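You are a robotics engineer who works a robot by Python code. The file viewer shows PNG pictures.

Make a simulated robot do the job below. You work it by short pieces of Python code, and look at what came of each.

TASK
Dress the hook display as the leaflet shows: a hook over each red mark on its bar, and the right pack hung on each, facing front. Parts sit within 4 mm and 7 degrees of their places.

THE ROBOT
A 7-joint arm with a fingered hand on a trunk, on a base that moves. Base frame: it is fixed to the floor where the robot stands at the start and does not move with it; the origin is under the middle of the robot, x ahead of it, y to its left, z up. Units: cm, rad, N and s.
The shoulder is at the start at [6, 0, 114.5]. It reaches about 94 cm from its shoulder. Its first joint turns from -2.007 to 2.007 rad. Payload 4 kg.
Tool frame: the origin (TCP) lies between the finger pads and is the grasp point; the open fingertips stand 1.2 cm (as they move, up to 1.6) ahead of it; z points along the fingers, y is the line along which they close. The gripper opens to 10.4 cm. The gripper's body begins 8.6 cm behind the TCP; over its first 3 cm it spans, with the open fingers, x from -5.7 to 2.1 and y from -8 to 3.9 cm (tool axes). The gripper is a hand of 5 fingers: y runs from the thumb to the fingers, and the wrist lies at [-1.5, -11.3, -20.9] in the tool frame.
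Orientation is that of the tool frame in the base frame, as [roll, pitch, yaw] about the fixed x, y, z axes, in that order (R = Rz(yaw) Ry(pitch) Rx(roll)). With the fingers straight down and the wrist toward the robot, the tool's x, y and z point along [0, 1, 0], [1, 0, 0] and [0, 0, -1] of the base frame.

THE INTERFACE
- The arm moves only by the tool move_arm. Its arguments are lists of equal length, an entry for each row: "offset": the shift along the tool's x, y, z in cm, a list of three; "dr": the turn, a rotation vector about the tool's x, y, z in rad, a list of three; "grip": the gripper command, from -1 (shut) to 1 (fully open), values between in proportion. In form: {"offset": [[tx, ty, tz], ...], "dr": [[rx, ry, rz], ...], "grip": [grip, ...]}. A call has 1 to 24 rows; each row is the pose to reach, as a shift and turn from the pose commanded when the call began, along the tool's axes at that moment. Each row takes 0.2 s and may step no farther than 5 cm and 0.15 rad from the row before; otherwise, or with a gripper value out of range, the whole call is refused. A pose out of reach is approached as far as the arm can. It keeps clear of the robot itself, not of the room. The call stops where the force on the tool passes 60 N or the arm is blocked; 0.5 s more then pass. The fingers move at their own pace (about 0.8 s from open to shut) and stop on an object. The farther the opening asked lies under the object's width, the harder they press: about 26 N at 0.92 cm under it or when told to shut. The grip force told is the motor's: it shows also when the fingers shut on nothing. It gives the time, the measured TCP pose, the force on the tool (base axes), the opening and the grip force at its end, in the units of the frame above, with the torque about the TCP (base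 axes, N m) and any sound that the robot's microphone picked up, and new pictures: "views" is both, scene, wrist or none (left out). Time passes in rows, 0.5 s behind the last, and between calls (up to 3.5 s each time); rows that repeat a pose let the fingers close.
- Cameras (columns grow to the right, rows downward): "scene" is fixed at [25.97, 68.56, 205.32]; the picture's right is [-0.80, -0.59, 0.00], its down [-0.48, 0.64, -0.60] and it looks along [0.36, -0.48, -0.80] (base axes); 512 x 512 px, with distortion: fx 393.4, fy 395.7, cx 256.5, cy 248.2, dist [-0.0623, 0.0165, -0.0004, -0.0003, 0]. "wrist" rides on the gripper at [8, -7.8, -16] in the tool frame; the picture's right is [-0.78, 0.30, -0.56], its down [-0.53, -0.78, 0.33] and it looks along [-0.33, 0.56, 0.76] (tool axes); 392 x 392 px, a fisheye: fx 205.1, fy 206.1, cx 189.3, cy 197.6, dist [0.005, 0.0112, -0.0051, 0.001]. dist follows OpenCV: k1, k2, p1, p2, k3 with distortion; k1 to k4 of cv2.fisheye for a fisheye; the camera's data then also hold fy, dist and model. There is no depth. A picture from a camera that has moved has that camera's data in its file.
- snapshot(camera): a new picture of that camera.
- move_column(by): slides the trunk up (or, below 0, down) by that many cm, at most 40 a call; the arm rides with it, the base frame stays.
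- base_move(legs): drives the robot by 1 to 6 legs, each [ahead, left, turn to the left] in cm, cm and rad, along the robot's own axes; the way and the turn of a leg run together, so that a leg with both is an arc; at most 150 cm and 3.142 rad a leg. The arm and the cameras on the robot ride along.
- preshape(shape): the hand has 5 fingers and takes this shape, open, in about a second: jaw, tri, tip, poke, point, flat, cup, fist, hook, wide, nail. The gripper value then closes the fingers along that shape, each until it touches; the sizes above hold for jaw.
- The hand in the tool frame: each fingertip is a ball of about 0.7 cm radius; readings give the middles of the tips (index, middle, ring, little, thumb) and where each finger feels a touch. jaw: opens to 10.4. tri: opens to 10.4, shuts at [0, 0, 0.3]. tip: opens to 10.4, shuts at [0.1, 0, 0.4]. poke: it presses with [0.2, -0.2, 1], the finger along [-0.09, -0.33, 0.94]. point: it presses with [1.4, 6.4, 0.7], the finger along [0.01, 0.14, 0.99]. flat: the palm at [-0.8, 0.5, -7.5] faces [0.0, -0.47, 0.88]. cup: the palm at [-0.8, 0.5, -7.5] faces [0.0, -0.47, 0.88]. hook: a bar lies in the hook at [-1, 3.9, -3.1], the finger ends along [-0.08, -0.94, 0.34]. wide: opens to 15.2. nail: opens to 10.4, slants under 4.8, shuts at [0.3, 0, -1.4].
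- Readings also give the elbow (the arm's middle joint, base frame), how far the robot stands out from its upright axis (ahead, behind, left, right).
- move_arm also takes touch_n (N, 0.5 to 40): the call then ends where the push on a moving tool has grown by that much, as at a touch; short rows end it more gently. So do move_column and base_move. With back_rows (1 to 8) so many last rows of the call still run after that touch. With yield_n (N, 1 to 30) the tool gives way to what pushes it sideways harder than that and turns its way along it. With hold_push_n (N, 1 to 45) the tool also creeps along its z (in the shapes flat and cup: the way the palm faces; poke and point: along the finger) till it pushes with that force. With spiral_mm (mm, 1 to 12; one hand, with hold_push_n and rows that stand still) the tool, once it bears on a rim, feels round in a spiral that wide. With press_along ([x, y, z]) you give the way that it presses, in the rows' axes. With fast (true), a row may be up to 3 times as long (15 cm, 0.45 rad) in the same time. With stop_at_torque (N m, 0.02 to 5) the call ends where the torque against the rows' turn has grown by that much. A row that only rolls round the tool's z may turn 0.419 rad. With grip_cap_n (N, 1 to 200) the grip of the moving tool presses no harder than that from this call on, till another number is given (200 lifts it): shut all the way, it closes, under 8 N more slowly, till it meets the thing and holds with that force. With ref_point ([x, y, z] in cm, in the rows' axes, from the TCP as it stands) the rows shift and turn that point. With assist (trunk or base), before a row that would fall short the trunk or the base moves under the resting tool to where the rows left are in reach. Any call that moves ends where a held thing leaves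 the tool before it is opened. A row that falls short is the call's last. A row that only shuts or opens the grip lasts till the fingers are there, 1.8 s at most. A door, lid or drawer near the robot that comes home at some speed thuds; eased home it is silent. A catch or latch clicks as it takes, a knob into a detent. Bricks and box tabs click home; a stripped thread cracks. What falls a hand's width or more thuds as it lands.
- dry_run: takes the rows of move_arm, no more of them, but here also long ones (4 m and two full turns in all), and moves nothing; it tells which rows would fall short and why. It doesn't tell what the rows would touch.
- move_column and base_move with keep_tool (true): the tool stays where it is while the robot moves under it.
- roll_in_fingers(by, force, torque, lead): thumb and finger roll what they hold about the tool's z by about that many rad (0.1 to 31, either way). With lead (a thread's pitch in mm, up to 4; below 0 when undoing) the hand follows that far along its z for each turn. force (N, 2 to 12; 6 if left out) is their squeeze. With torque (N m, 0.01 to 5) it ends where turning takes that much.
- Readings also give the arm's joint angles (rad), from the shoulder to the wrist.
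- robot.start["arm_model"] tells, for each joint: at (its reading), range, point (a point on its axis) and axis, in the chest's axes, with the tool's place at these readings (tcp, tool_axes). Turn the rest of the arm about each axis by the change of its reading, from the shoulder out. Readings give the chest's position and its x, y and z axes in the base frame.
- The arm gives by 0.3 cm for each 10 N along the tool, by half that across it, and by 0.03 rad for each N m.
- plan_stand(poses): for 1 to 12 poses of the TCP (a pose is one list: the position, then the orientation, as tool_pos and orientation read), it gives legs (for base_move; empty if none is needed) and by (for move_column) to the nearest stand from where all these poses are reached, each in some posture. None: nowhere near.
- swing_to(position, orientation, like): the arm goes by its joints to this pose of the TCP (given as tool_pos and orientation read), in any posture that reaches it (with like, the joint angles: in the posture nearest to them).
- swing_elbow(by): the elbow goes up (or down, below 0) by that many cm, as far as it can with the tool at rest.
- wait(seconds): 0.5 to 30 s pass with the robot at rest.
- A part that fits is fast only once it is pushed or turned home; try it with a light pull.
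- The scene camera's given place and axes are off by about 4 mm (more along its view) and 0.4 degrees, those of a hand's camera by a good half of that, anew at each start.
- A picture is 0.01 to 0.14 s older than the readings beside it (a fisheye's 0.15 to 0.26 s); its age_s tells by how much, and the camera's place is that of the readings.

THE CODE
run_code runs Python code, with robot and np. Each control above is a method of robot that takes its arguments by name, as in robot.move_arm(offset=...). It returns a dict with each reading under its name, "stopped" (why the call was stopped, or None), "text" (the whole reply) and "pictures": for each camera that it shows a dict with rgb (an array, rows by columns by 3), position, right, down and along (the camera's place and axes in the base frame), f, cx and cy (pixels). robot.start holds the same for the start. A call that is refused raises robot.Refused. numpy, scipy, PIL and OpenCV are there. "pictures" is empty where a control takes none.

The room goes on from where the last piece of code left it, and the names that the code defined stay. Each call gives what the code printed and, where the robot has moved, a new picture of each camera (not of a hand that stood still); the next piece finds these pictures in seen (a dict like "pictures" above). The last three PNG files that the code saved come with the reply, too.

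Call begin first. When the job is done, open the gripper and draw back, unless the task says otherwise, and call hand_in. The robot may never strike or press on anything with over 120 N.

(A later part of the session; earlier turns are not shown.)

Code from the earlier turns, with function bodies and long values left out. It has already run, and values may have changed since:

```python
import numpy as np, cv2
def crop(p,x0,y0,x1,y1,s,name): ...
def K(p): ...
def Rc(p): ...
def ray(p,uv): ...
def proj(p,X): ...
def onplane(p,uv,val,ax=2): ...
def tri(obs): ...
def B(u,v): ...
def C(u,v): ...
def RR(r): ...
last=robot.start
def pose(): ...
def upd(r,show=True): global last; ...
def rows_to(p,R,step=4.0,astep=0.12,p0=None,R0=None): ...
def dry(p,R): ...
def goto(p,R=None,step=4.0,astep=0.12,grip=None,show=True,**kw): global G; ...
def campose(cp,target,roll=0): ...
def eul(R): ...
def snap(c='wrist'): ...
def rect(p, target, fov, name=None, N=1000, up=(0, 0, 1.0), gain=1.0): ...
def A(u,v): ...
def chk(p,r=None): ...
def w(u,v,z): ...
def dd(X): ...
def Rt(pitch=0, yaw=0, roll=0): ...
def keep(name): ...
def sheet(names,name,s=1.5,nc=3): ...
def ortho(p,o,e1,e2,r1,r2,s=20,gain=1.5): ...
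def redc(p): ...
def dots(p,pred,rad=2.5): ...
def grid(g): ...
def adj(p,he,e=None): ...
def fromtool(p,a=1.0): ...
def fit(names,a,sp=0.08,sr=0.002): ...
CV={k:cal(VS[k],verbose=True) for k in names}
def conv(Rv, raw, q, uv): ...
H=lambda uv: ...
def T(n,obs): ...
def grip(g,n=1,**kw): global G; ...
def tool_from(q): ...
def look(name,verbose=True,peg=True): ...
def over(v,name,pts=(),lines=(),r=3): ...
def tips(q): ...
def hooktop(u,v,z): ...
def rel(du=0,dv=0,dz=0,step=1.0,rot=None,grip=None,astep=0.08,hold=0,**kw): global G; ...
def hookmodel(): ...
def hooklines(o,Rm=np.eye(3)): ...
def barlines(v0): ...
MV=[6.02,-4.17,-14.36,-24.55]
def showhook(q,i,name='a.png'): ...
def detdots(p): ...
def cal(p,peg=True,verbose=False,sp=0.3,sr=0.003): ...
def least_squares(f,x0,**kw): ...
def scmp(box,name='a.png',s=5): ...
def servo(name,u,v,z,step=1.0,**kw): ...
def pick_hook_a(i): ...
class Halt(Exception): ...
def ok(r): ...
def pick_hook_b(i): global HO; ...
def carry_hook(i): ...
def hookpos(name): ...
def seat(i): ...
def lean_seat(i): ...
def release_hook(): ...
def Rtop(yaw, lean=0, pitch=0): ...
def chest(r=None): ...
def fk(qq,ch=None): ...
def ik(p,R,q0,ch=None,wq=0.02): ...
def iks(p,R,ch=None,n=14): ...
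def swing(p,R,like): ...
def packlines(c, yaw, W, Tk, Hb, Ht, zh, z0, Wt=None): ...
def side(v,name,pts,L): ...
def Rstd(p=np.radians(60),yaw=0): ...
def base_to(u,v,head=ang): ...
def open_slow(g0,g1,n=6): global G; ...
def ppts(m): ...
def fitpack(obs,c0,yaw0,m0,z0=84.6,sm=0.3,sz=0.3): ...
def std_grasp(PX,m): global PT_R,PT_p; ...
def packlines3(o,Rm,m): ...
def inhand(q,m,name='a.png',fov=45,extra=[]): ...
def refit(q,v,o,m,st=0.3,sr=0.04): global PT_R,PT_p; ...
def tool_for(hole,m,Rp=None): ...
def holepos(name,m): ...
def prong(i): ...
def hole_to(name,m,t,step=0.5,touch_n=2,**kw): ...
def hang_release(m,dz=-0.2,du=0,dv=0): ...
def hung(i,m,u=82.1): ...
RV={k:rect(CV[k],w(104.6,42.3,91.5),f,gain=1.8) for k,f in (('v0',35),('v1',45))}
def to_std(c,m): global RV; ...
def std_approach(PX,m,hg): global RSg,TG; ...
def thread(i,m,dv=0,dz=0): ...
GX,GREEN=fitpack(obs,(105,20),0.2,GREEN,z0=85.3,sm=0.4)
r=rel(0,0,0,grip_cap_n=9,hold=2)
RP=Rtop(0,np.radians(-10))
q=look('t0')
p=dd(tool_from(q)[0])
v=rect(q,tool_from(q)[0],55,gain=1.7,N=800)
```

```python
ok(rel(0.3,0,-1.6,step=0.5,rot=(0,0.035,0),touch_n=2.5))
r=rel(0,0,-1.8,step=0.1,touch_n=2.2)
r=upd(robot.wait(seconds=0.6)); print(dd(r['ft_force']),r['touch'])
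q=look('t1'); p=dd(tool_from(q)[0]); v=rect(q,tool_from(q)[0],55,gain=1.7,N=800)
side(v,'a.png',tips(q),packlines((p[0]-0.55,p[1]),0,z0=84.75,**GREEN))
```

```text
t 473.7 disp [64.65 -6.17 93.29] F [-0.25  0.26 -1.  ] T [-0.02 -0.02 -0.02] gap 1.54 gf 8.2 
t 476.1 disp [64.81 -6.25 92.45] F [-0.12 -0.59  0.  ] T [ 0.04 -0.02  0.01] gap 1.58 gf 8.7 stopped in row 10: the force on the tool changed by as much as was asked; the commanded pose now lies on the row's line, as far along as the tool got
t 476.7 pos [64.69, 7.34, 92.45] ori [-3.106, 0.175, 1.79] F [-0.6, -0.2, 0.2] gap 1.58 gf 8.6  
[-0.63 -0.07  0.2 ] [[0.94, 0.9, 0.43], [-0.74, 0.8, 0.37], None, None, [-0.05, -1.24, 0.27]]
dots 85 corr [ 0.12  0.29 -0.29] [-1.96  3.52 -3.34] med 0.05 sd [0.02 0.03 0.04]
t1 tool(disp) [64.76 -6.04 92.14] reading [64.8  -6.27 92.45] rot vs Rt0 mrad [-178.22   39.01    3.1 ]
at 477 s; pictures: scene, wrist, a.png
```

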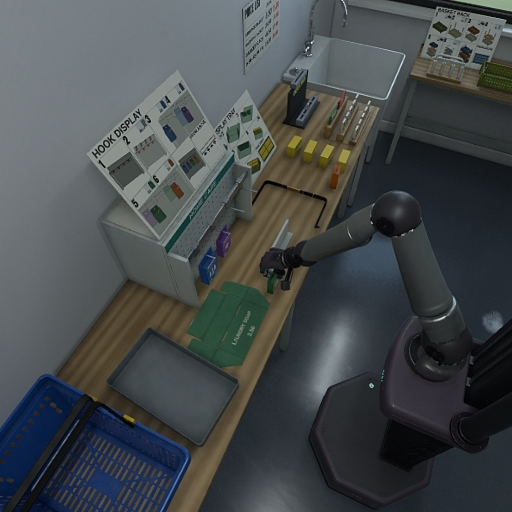

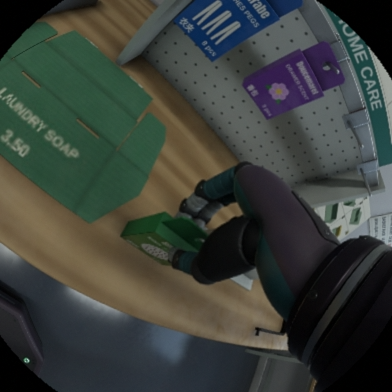

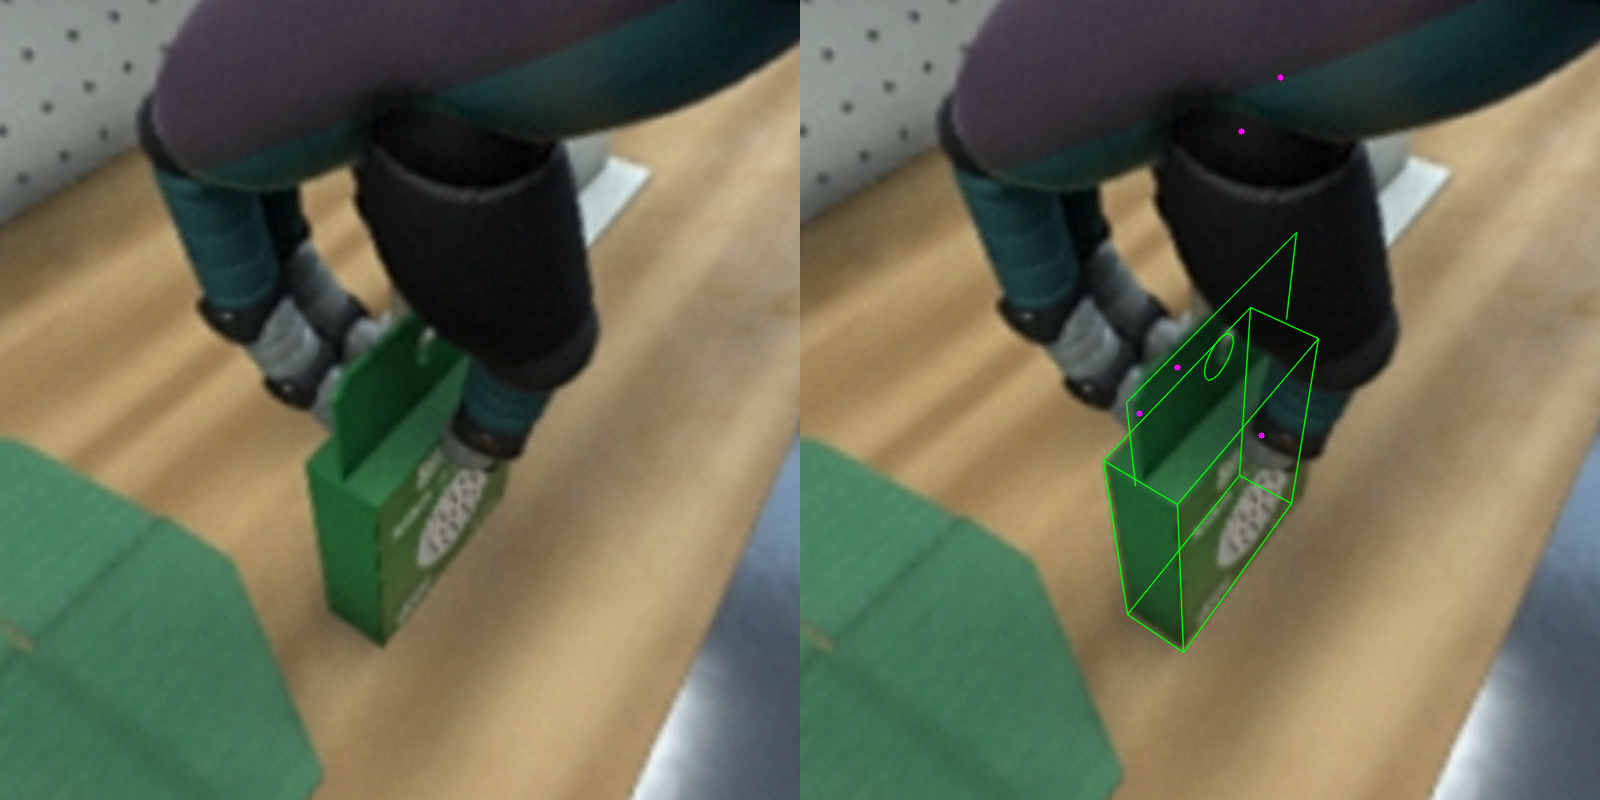

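```python
rel(0,0,0,grip_cap_n=3,hold=2)
r=open_slow(-0.62,0.0,7); print(r.get('touch'))
q=look('t2'); v=rect(q,tool_from(q)[0],55,gain=1.7,N=800); side(v,'a.png',tips(q),packlines((p[0]-0.55,p[1]),0,z0=84.75,**GREEN))
```

```text
t 477.9 disp [64.81 -6.26 92.47] F [ 0.75  0.15 -0.5 ] T [ 0.   -0.03  0.01] gap 1.57 gf 3.0 
t 481.9 pos [64.69, 7.34, 92.46] ori [-3.106, 0.176, 1.79] F [0.2, -0.6, 0.3] gap 5.0 gf 0.1  
None
dots 84 corr [ 0.12  0.28 -0.29] [-1.6   3.5  -3.41] med 0.06 sd [0.02 0.03 0.04]
t2 tool(disp) [64.77 -6.04 92.15] reading [64.8  -6.27 92.46] rot vs Rt0 mrad [-178.48   38.99    3.07]
at 482 s; pictures: scene, wrist, a.png
```

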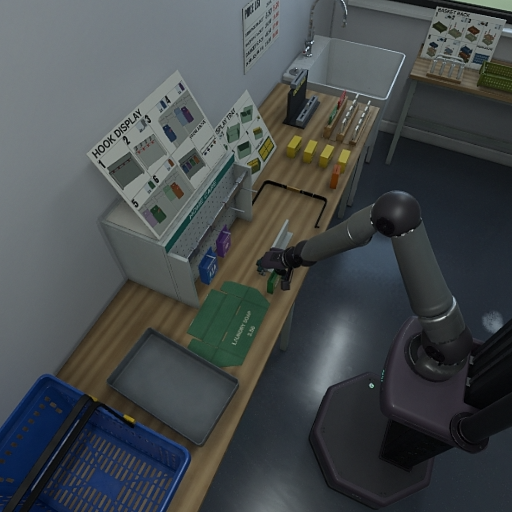

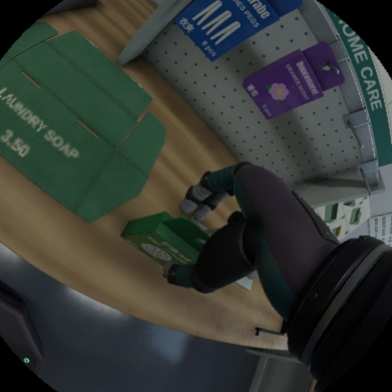

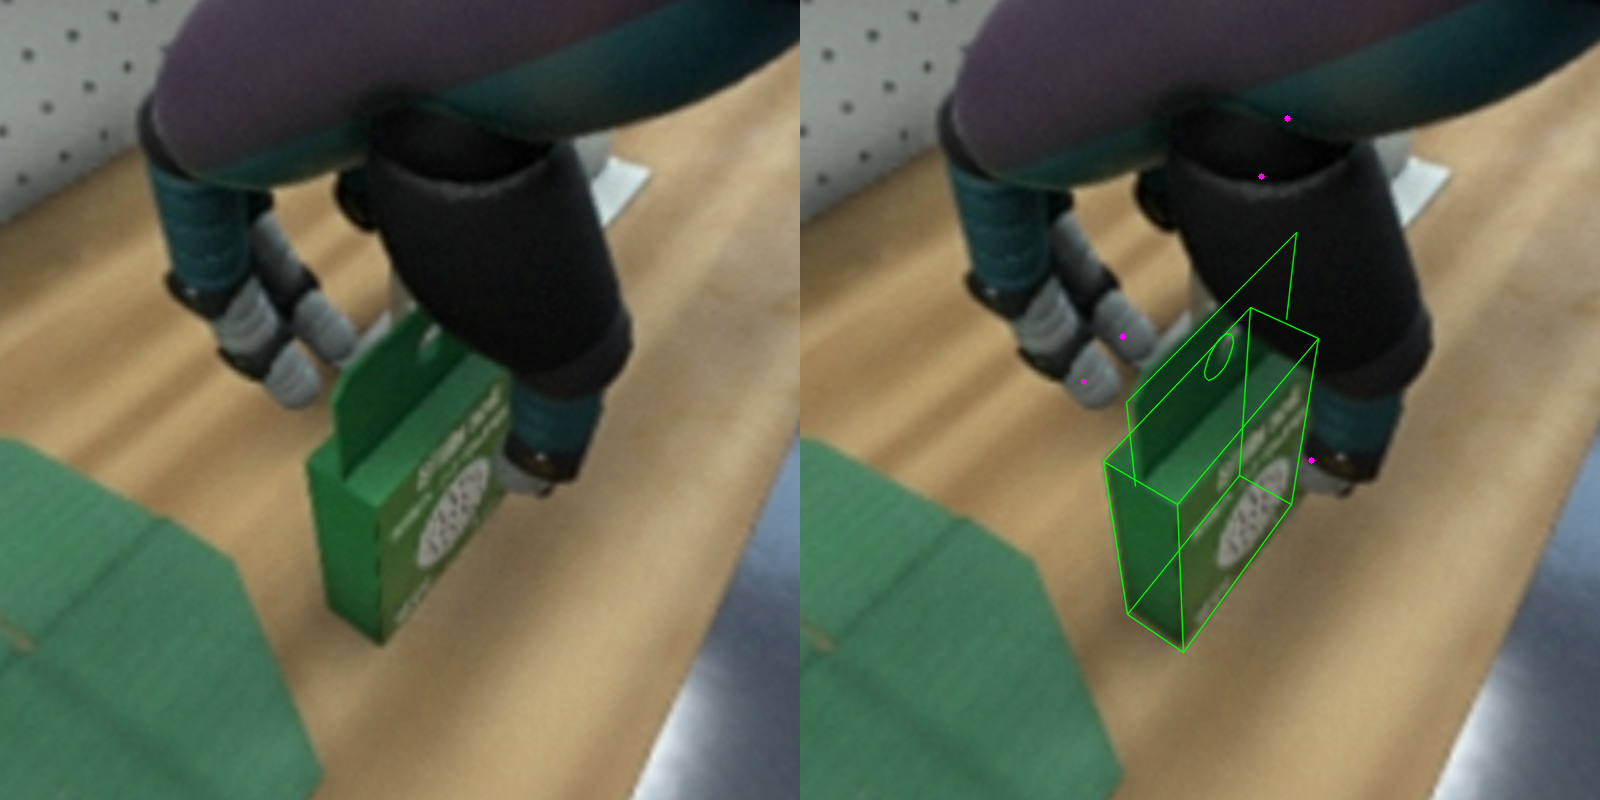

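```python
ok(rel(0,0,8,step=1.5,touch_n=3))
ok(goto(w(64.5,-7.5,102),Rtop(0,np.radians(15)))); look('t3'); print(last['joint angles'])
to_std((64.2,-6.1),GREEN)
```

```text
t 485.6 disp [ 64.77  -6.22 100.38] F [ 0.34  0.13 -0.6 ] T [-0.02 -0.01  0.03] gap 5.0 gf 0.1 
t 487.0 pos [64.67, 6.16, 102.18] ori [-3.141, -0.263, 1.779] F [-0.1, -0.3, 0.1] gap 5.0 gf 0.0  
dots 74 corr [ 0.05  0.3  -0.27] [-10.58   3.08  -5.63] med 0.06 sd [0.03 0.04 0.04]
t3 tool(disp) [ 64.5   -7.39 101.87] reading [ 64.54  -7.42 102.18] rot vs Rt0 mrad [253.29   2.11  -7.14]
[0.991, 0.7, 0.646, 1.726, 0.34, 0.384, -0.77]
t 488.2 disp [ 61.46  -7.56 104.96] F [-0.78  0.17  0.1 ] T [-0.01 -0.01  0.04] gap 5.0 gf 0.0 
t 489.0 pos [61.7, 5.37, 104.98] ori [-3.141, -0.263, 1.779] F [0.1, -0.4, 0.5] gap 9.66 gf 0.1  
t 492.4 pos [57.31, 4.22, 104.23] ori [-3.135, -0.87, 0.199] F [1.2, -0.1, 0.1] gap 9.7 gf 0.0  
[1.26, 1.007, 1.285, 2.363, 0.782, -1.395, 0.106]
dots 76 corr [-0.16 -0.14 -0.05] [-4.55  7.74 10.05] med 0.06 sd [0.05 0.06 0.06]
t4 tool(disp) [ 56.73  -7.97 104.11] reading [ 56.94  -7.79 104.23] rot vs Rt0 mrad [  673.68  -673.84 -1458.46]
t 493.7 pos [55.1, 5.35, 96.46] ori [3.132, -1.051, 0.222] F [-0.6, 0.9, -0.1] gap 9.7 gf 0.1  
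[1.1, 1.292, 0.904, 2.405, 0.265, -1.655, 0.433]
dots 82 corr [-0.05 -0.1   0.  ] [-1.63 10.47 -0.69] med 0.05 sd [0.04 0.07 0.09]
t5 tool(disp) [54.76 -6.4  96.41] reading [55.01 -6.22 96.46] rot vs Rt0 mrad [  806.13  -812.21 -1408.77]
at 494 s; pictures: scene, wrist, a.png, b.png, c.png
```

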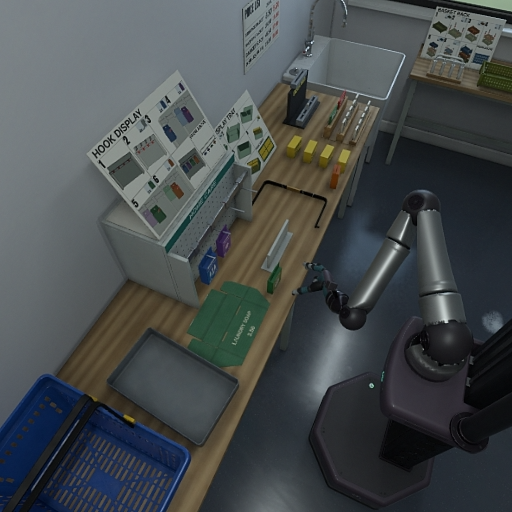

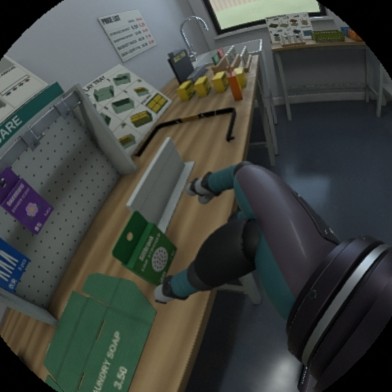

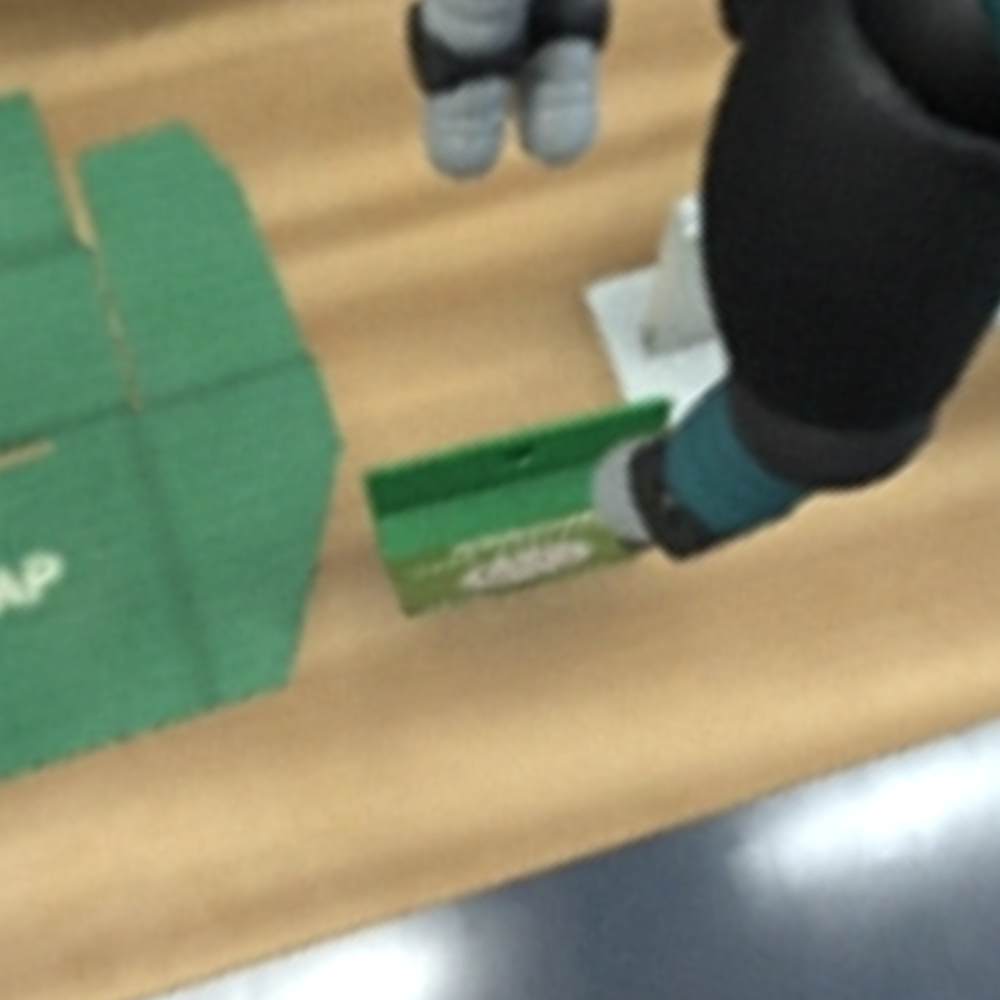

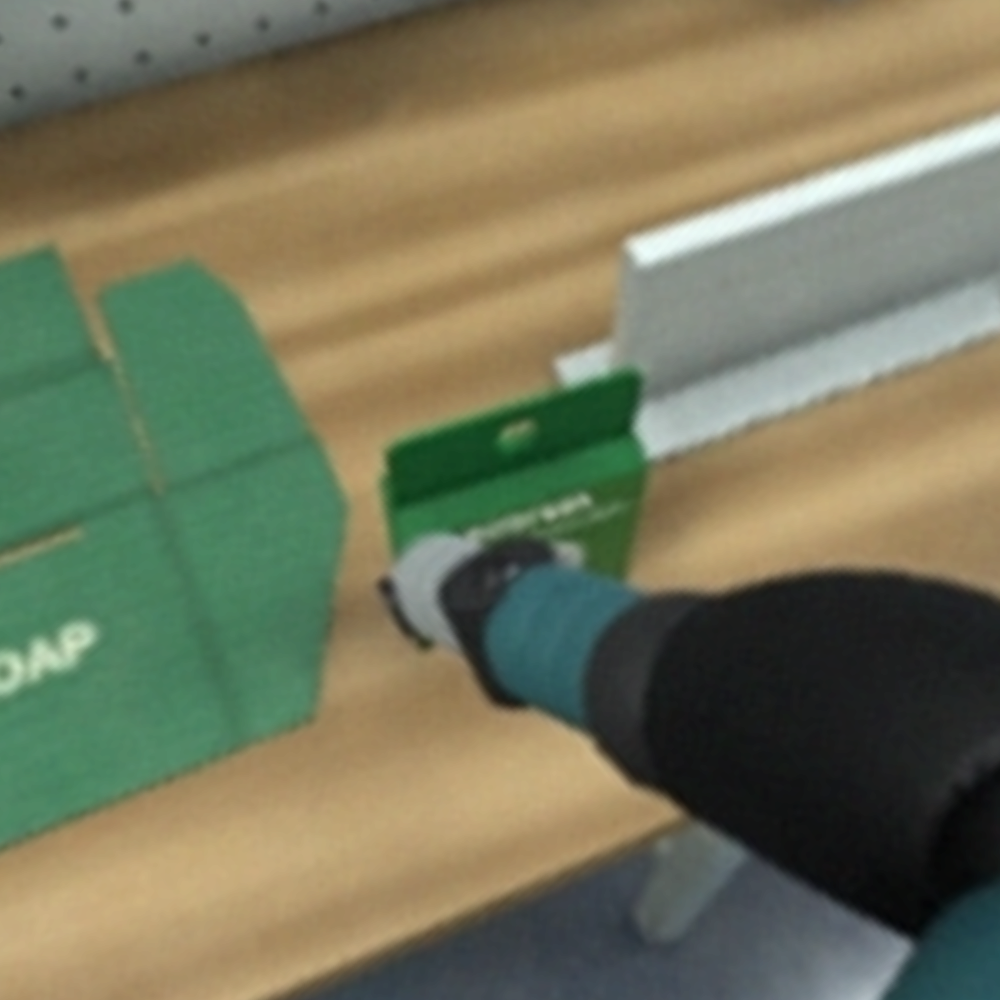

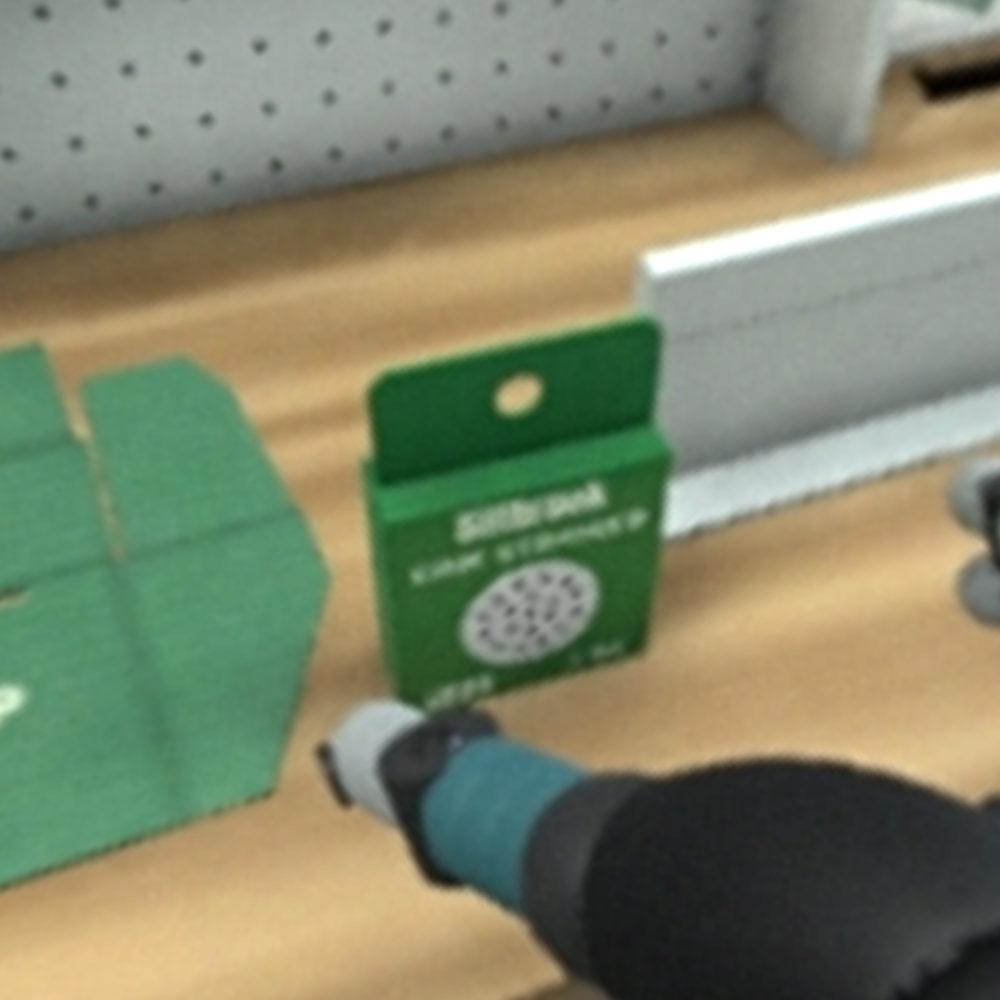

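```python
obs=[(RV['t3'],dict(hole=(519,455),tabL=(363,472),tabR=(672,396),topFL=(385,560),botFL=(407,618),rootL=(379,517))),
     (RV['t4'],dict(hole=(518,436),tabL=(384,443),tabR=(643,364),topFR=(648,462),topBL=(380,478),rootL=(394,508),rootR=(633,432))),
     (RV['t5'],dict(hole=(518,395),tabL=(366,377),tabR=(664,311),topFL=(384,526),topFR=(672,453),topBL=(361,461),botFR=(647,655),rootL=(381,487),rootR=(651,423)))]
PX,GREEN=fitpack(obs,(64.2,-6.3),0,dict(GREEN,W=7.0),z0=84.75)
std_approach(PX,GREEN,5.4)
```

```text
centre [64.24 -6.57 84.59] yaw deg -2.4 {'W': 7.05, 'Tk': 2.18, 'Hb': 7.69, 'Ht': 10.97, 'zh': 9.48, 'Wt': 6.8} res px 5.3
t 494.2 pos [55.1, 5.34, 96.45] ori [3.136, -1.051, 0.219] F [0.6, 0.5, -0.5] gap 9.29 gf 0.0  
dots 81 corr [-0.18 -0.11 -0.15] [1.18 4.18 0.49] med 0.05 sd [0.04 0.07 0.09]
u0 tool(disp) [54.75 -6.37 96.28] reading [55.01 -6.23 96.45] rot vs Rt0 mrad [  814.49  -813.54 -1407.9 ]
t 497.5 disp [60.69 -6.35 92.35] F [ 0.44  0.62 -0.7 ] T [ 0.05 -0.02  0.  ] gap 9.26 gf 0.1 
dots 89 corr [-0.23 -0.1  -0.1 ] [1.5  5.04 0.93] med 0.05 sd [0.02 0.05 0.06]
u1 tool(disp) [60.39 -6.5  92.16] reading [60.69 -6.35 92.35] rot vs Rt0 mrad [  797.82  -833.73 -1450.55]
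t 499.8 disp [64.35 -6.98 90.37] F [-0.77 -0.76 -0.9 ] T [-0.04 -0.01 -0.01] gap 9.26 gf 0.0 
dots 89 corr [-0.11 -0.07 -0.35] [0.37 2.15 0.87] med 0.05 sd [0.02 0.04 0.05]
u2 tool(disp) [64.22 -7.   90.  ] reading [64.35 -6.98 90.37] rot vs Rt0 mrad [  799.17  -834.78 -1448.72]
target [63.99 -6.84 90.18]
at 500 s; pictures: scene, wrist, a.png
```

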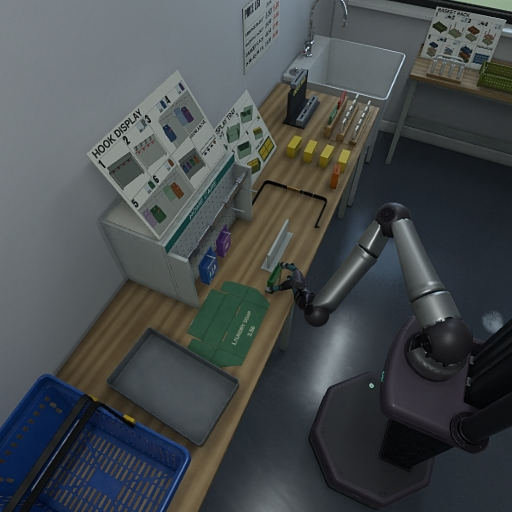

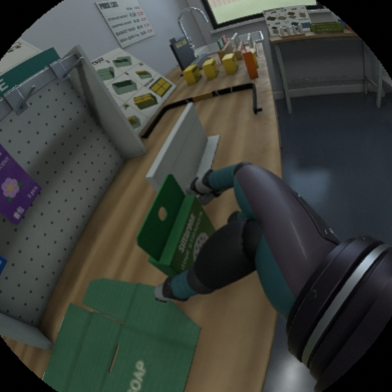

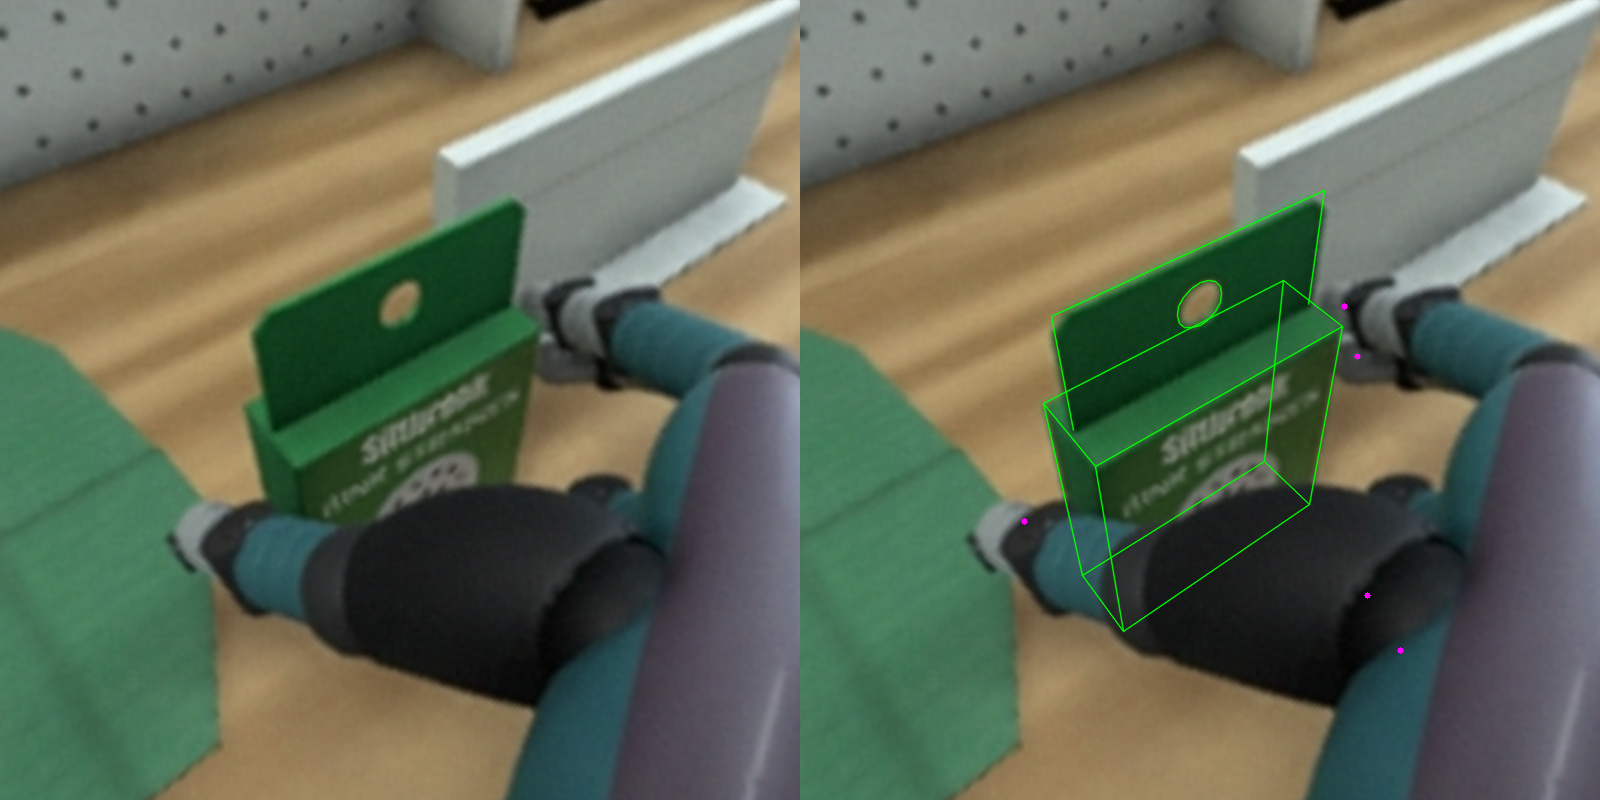

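```python
ok(rel(-0.27,0.08,0.1,hold=1))
v=std_grasp(PX,GREEN)
p,R=tool_for((66,-7,109.4),GREEN); ok(goto(p,R,step=3))
p,R=tool_for((74,MV[2],109.6),GREEN); ok(goto(p,R,step=3)); print(last['joint angles'],last['touch'])
q=look('w1'); vv=inhand(q,GREEN,'a.png',extra=prong(2))
```

```text
t 500.6 disp [64.26 -6.8  90.33] F [-0.85 -0.64 -0.7 ] T [ 0.02  0.04 -0.02] gap 9.26 gf 0.1 
t 502.3 pos [64.24, 6.72, 90.33] ori [3.14, -1.047, 0.171] F [-0.7, 0.3, -0.9] gap 6.95 gf 5.4  
[[0.83, 3.4, 0.37], None, None, None, [-0.01, -3.62, 0.27]]
t 503.3 disp [64.23 -6.78 90.32] F [-0.13  0.84 -0.5 ] T [ 0.01 -0.01  0.01] gap 6.61 gf 12.4 
[[0.88, 3.4, 0.44], [-0.86, 3.4, 0.35], None, None, [-0.11, -3.51, 0.27]]
dots 89 corr [-0.12 -0.12 -0.26] [ 0.01  2.99 -0.39] med 0.05 sd [0.02 0.04 0.05]
u3 tool(disp) [64.01 -6.96 90.07] reading [64.23 -6.78 90.32] rot vs Rt0 mrad [  798.79  -834.99 -1449.3 ]
t 505.0 disp [64.14 -6.66 93.23] F [ 0.2  -0.96  0.3 ] T [-0.02  0.    0.  ] gap 6.61 gf 12.0 
[[0.85, 3.43, 0.43], [-0.87, 3.34, 0.33], None, None, [0.11, -3.55, 0.34]]
dots 88 corr [-0.1  -0.12 -0.31] [ 1.42  3.18 -0.41] med 0.05 sd [0.02 0.04 0.05]
u4 tool(disp) [63.96 -6.82 93.  ] reading [64.14 -6.66 93.23] rot vs Rt0 mrad [  798.83  -834.39 -1449.3 ]
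hole at [64.19 -6.43 96.99] pack rot deg [ 0.02  0.02 -2.4 ]
t 506.6 pos [65.78, 6.41, 105.62] ori [-3.141, -1.042, 0.204] F [0.0, -0.1, -0.8] gap 6.62 gf 12.1  
t 507.9 pos [75.33, 0.76, 105.54] ori [3.137, -1.051, 0.216] F [-0.5, 0.2, 0.0] gap 6.62 gf 11.9  
[1.087, 1.178, 1.161, 1.831, 0.576, -1.154, 0.024] [[0.89, 3.4, 0.38], [-0.83, 3.41, 0.41], None, None, [0.07, -3.43, 0.29]]
dots 65 corr [ 0.02 -0.04 -0.03] [ 0.91  4.56 -0.47] med 0.05 sd [0.02 0.03 0.02]
w1 tool(disp) [ 73.76 -14.96 105.46] reading [ 73.84 -14.92 105.54] rot vs Rt0 mrad [  813.47  -814.7  -1410.52]
hole at [ 73.96 -14.56 109.46] pack rot deg [-0.01 -0.11  0.05]
at 508 s; pictures: scene, wrist, a.png
```

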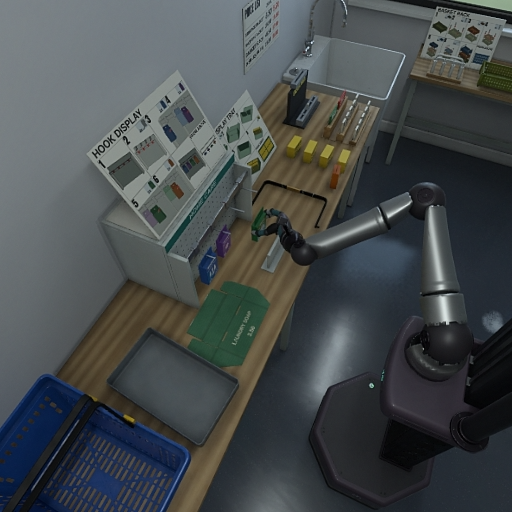

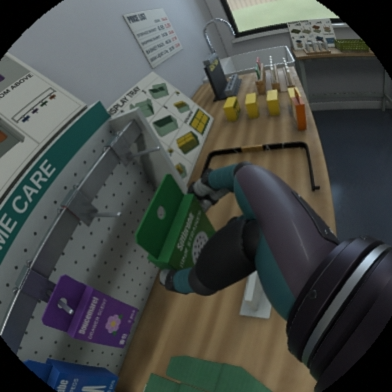

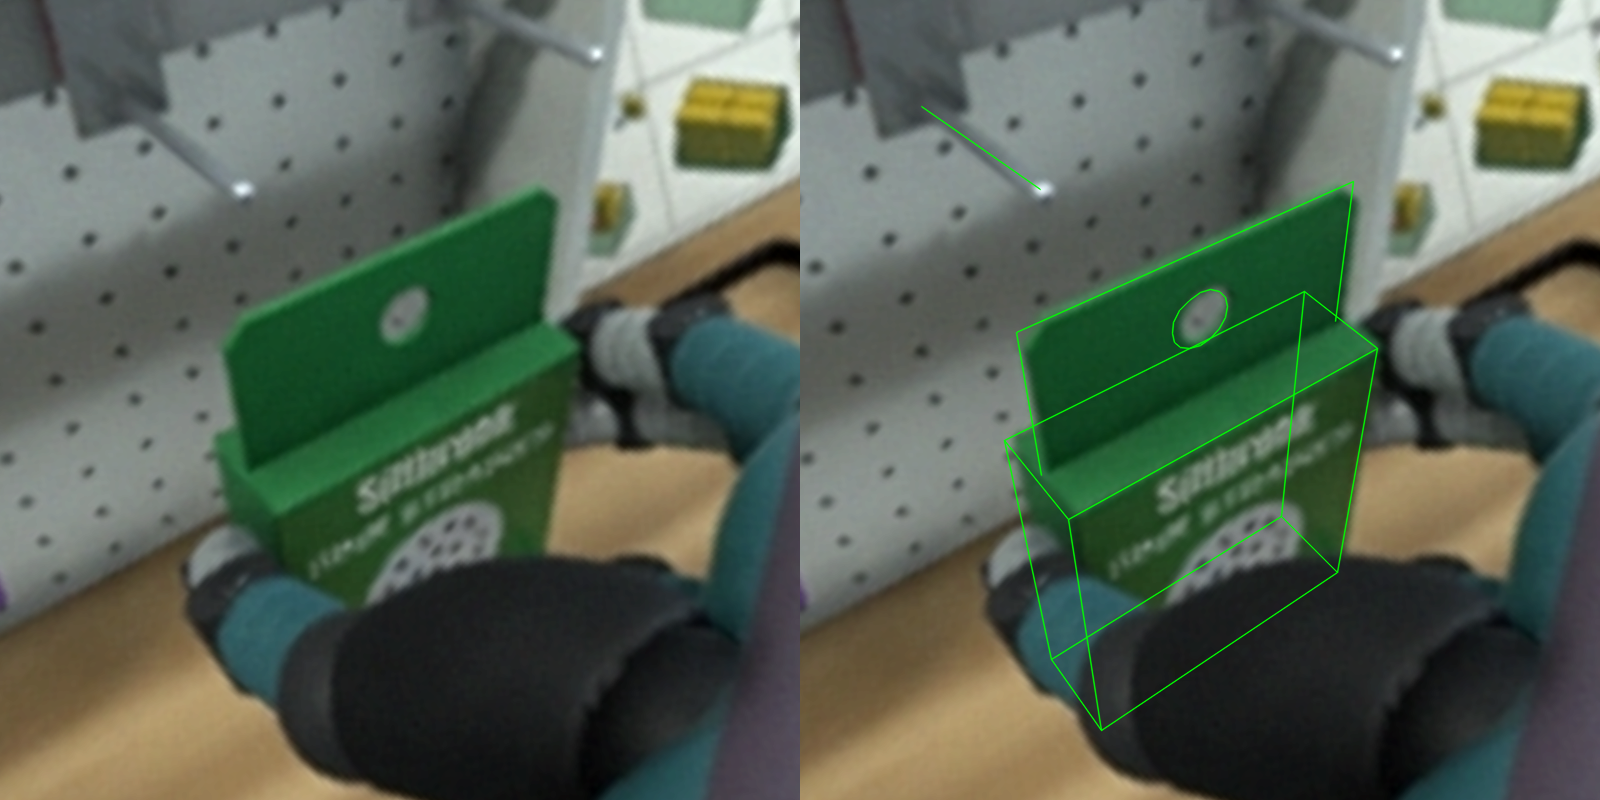

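```python
refit(CV['w1'],vv,dict(hole=(404,316),tabL=(221,331),tabR=(559,181),topFL=(275,515),topFR=(580,346),topBL=(215,440),rootL=(249,470),rootR=(543,318)),GREEN)
vv=thread(2,GREEN,dv=-0.05,dz=-0.02)
```

```text
shift [ 0.07 -0.2  -0.07] [-0.59  0.04 -0.51] max res 1.1794990375966374
t 509.8 disp [ 77.29 -14.48 105.67] F [ 0.31  0.04 -0.1 ] T [ 0.02 -0.02 -0.01] gap 6.62 gf 12.2 
dots 56 corr [ 0.03 -0.26 -0.14] [ 1.03  4.22 -0.4 ] med 0.05 sd [0.02 0.02 0.02]
w2 tool(disp) [ 77.19 -14.8  105.48] reading [ 77.29 -14.48 105.67] rot vs Rt0 mrad [  812.35  -815.76 -1411.94]
[ 77.47 -14.56 109.4 ]
t 511.2 disp [ 78.41 -14.26 105.76] F [ 0.15 -0.24 -0.2 ] T [ 0.    0.   -0.01] gap 6.53 gf 12.3 
dots 56 corr [ 0.16 -0.31 -0.03] [-0.03  3.1  -2.25] med 0.05 sd [0.02 0.02 0.02]
w3 tool(disp) [ 78.48 -14.61 105.65] reading [ 78.41 -14.26 105.76] rot vs Rt0 mrad [  812.47  -816.88 -1412.2 ]
hole at [ 78.75 -14.36 109.57] pack rot deg [-0.65 -0.09 -0.6 ]
t 513.2 disp [ 79.44 -14.43 105.55] F [ 0.12  0.08 -0.4 ] T [-0.02 -0.03  0.02] gap 6.25 gf 11.9 
dots 54 corr [ 0.03 -0.22 -0.11] [ 0.14  4.29 -1.1 ] med 0.05 sd [0.02 0.02 0.02]
w4 tool(disp) [ 79.38 -14.77 105.42] reading [ 79.44 -14.43 105.55] rot vs Rt0 mrad [  812.46  -816.57 -1411.72]
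hole at [ 79.65 -14.52 109.35] pack rot deg [-0.65 -0.09 -0.57]
at 513 s; pictures: scene, wrist, b.png, a.png
```

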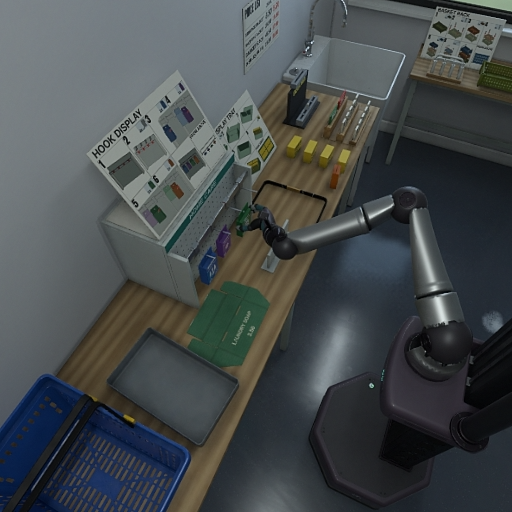

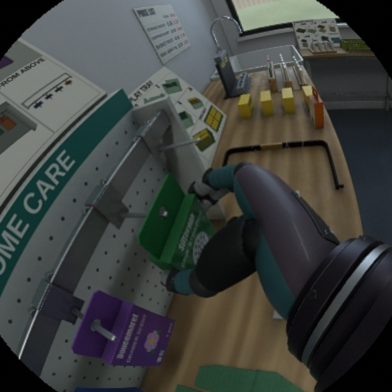

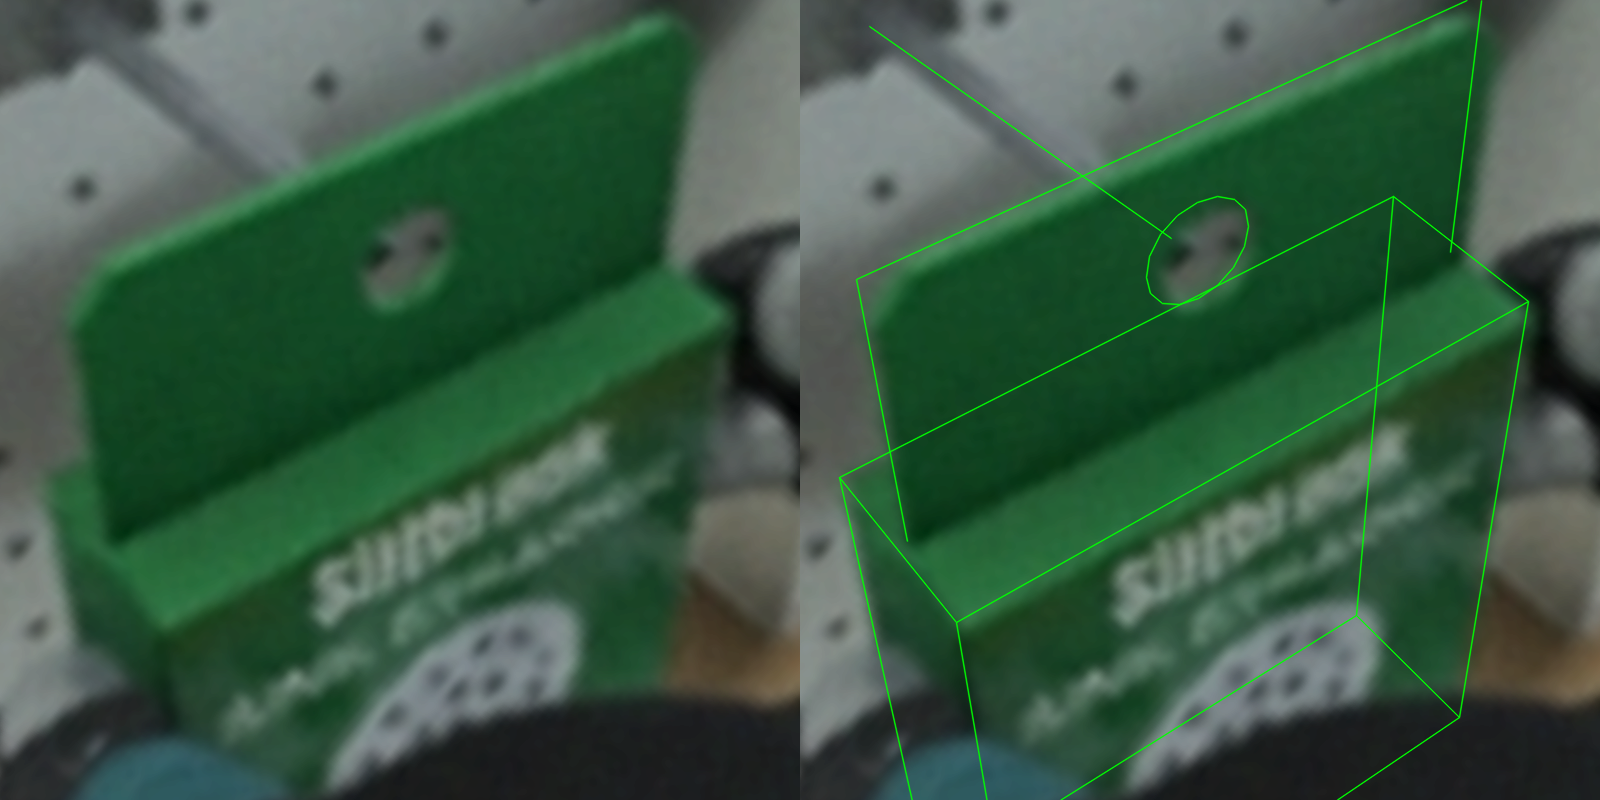

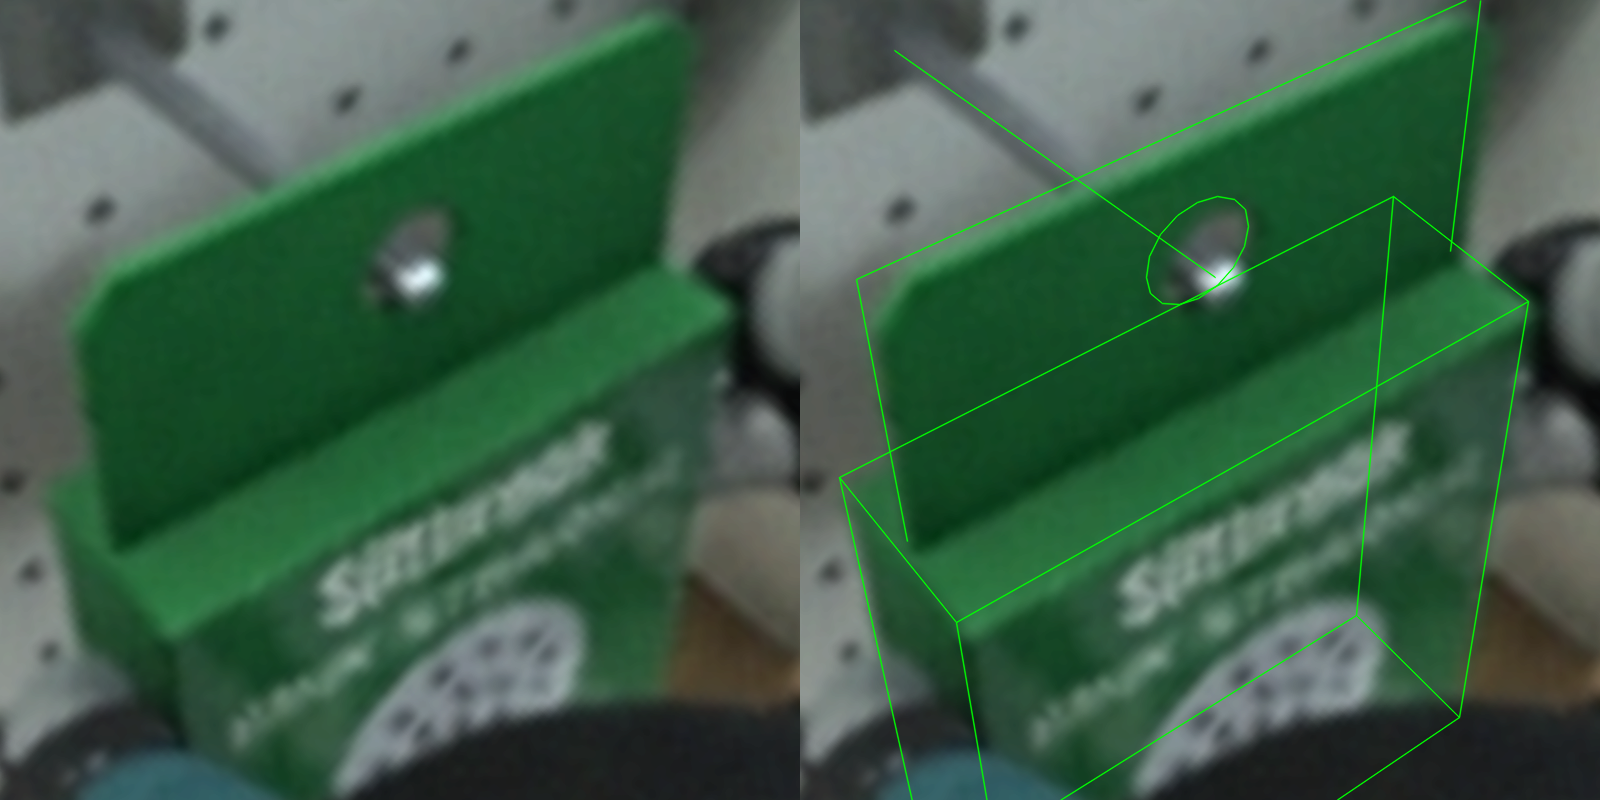

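```python
r=ok(hole_to('w4',GREEN,(82.2,MV[2]-0.03,108.97),step=0.25,touch_n=2.5))
q=look('w5'); vv=inhand(q,GREEN,'a.png',fov=45,extra=prong(2)); print(last['touch'])
```

```text
t 515.8 disp [ 82.09 -14.39 105.08] F [0.14 0.17 0.1 ] T [-0.01  0.02 -0.02] gap 6.24 gf 12.2 
dots 32 corr [ 0.13 -0.2  -0.03] [-0.13  3.   -0.6 ] med 0.06 sd [0.02 0.02 0.02]
w5 tool(disp) [ 82.05 -14.61 105.01] reading [ 82.09 -14.39 105.08] rot vs Rt0 mrad [  813.34  -815.9  -1410.97]
hole at [ 82.32 -14.37 108.93] pack rot deg [-0.62 -0.1  -0.51]
[[0.77, 3.47, 0.43], [-0.93, 3.42, 0.39], None, None, [0.01, -3.48, 0.25]]
at 516 s; pictures: scene, wrist, a.png
```

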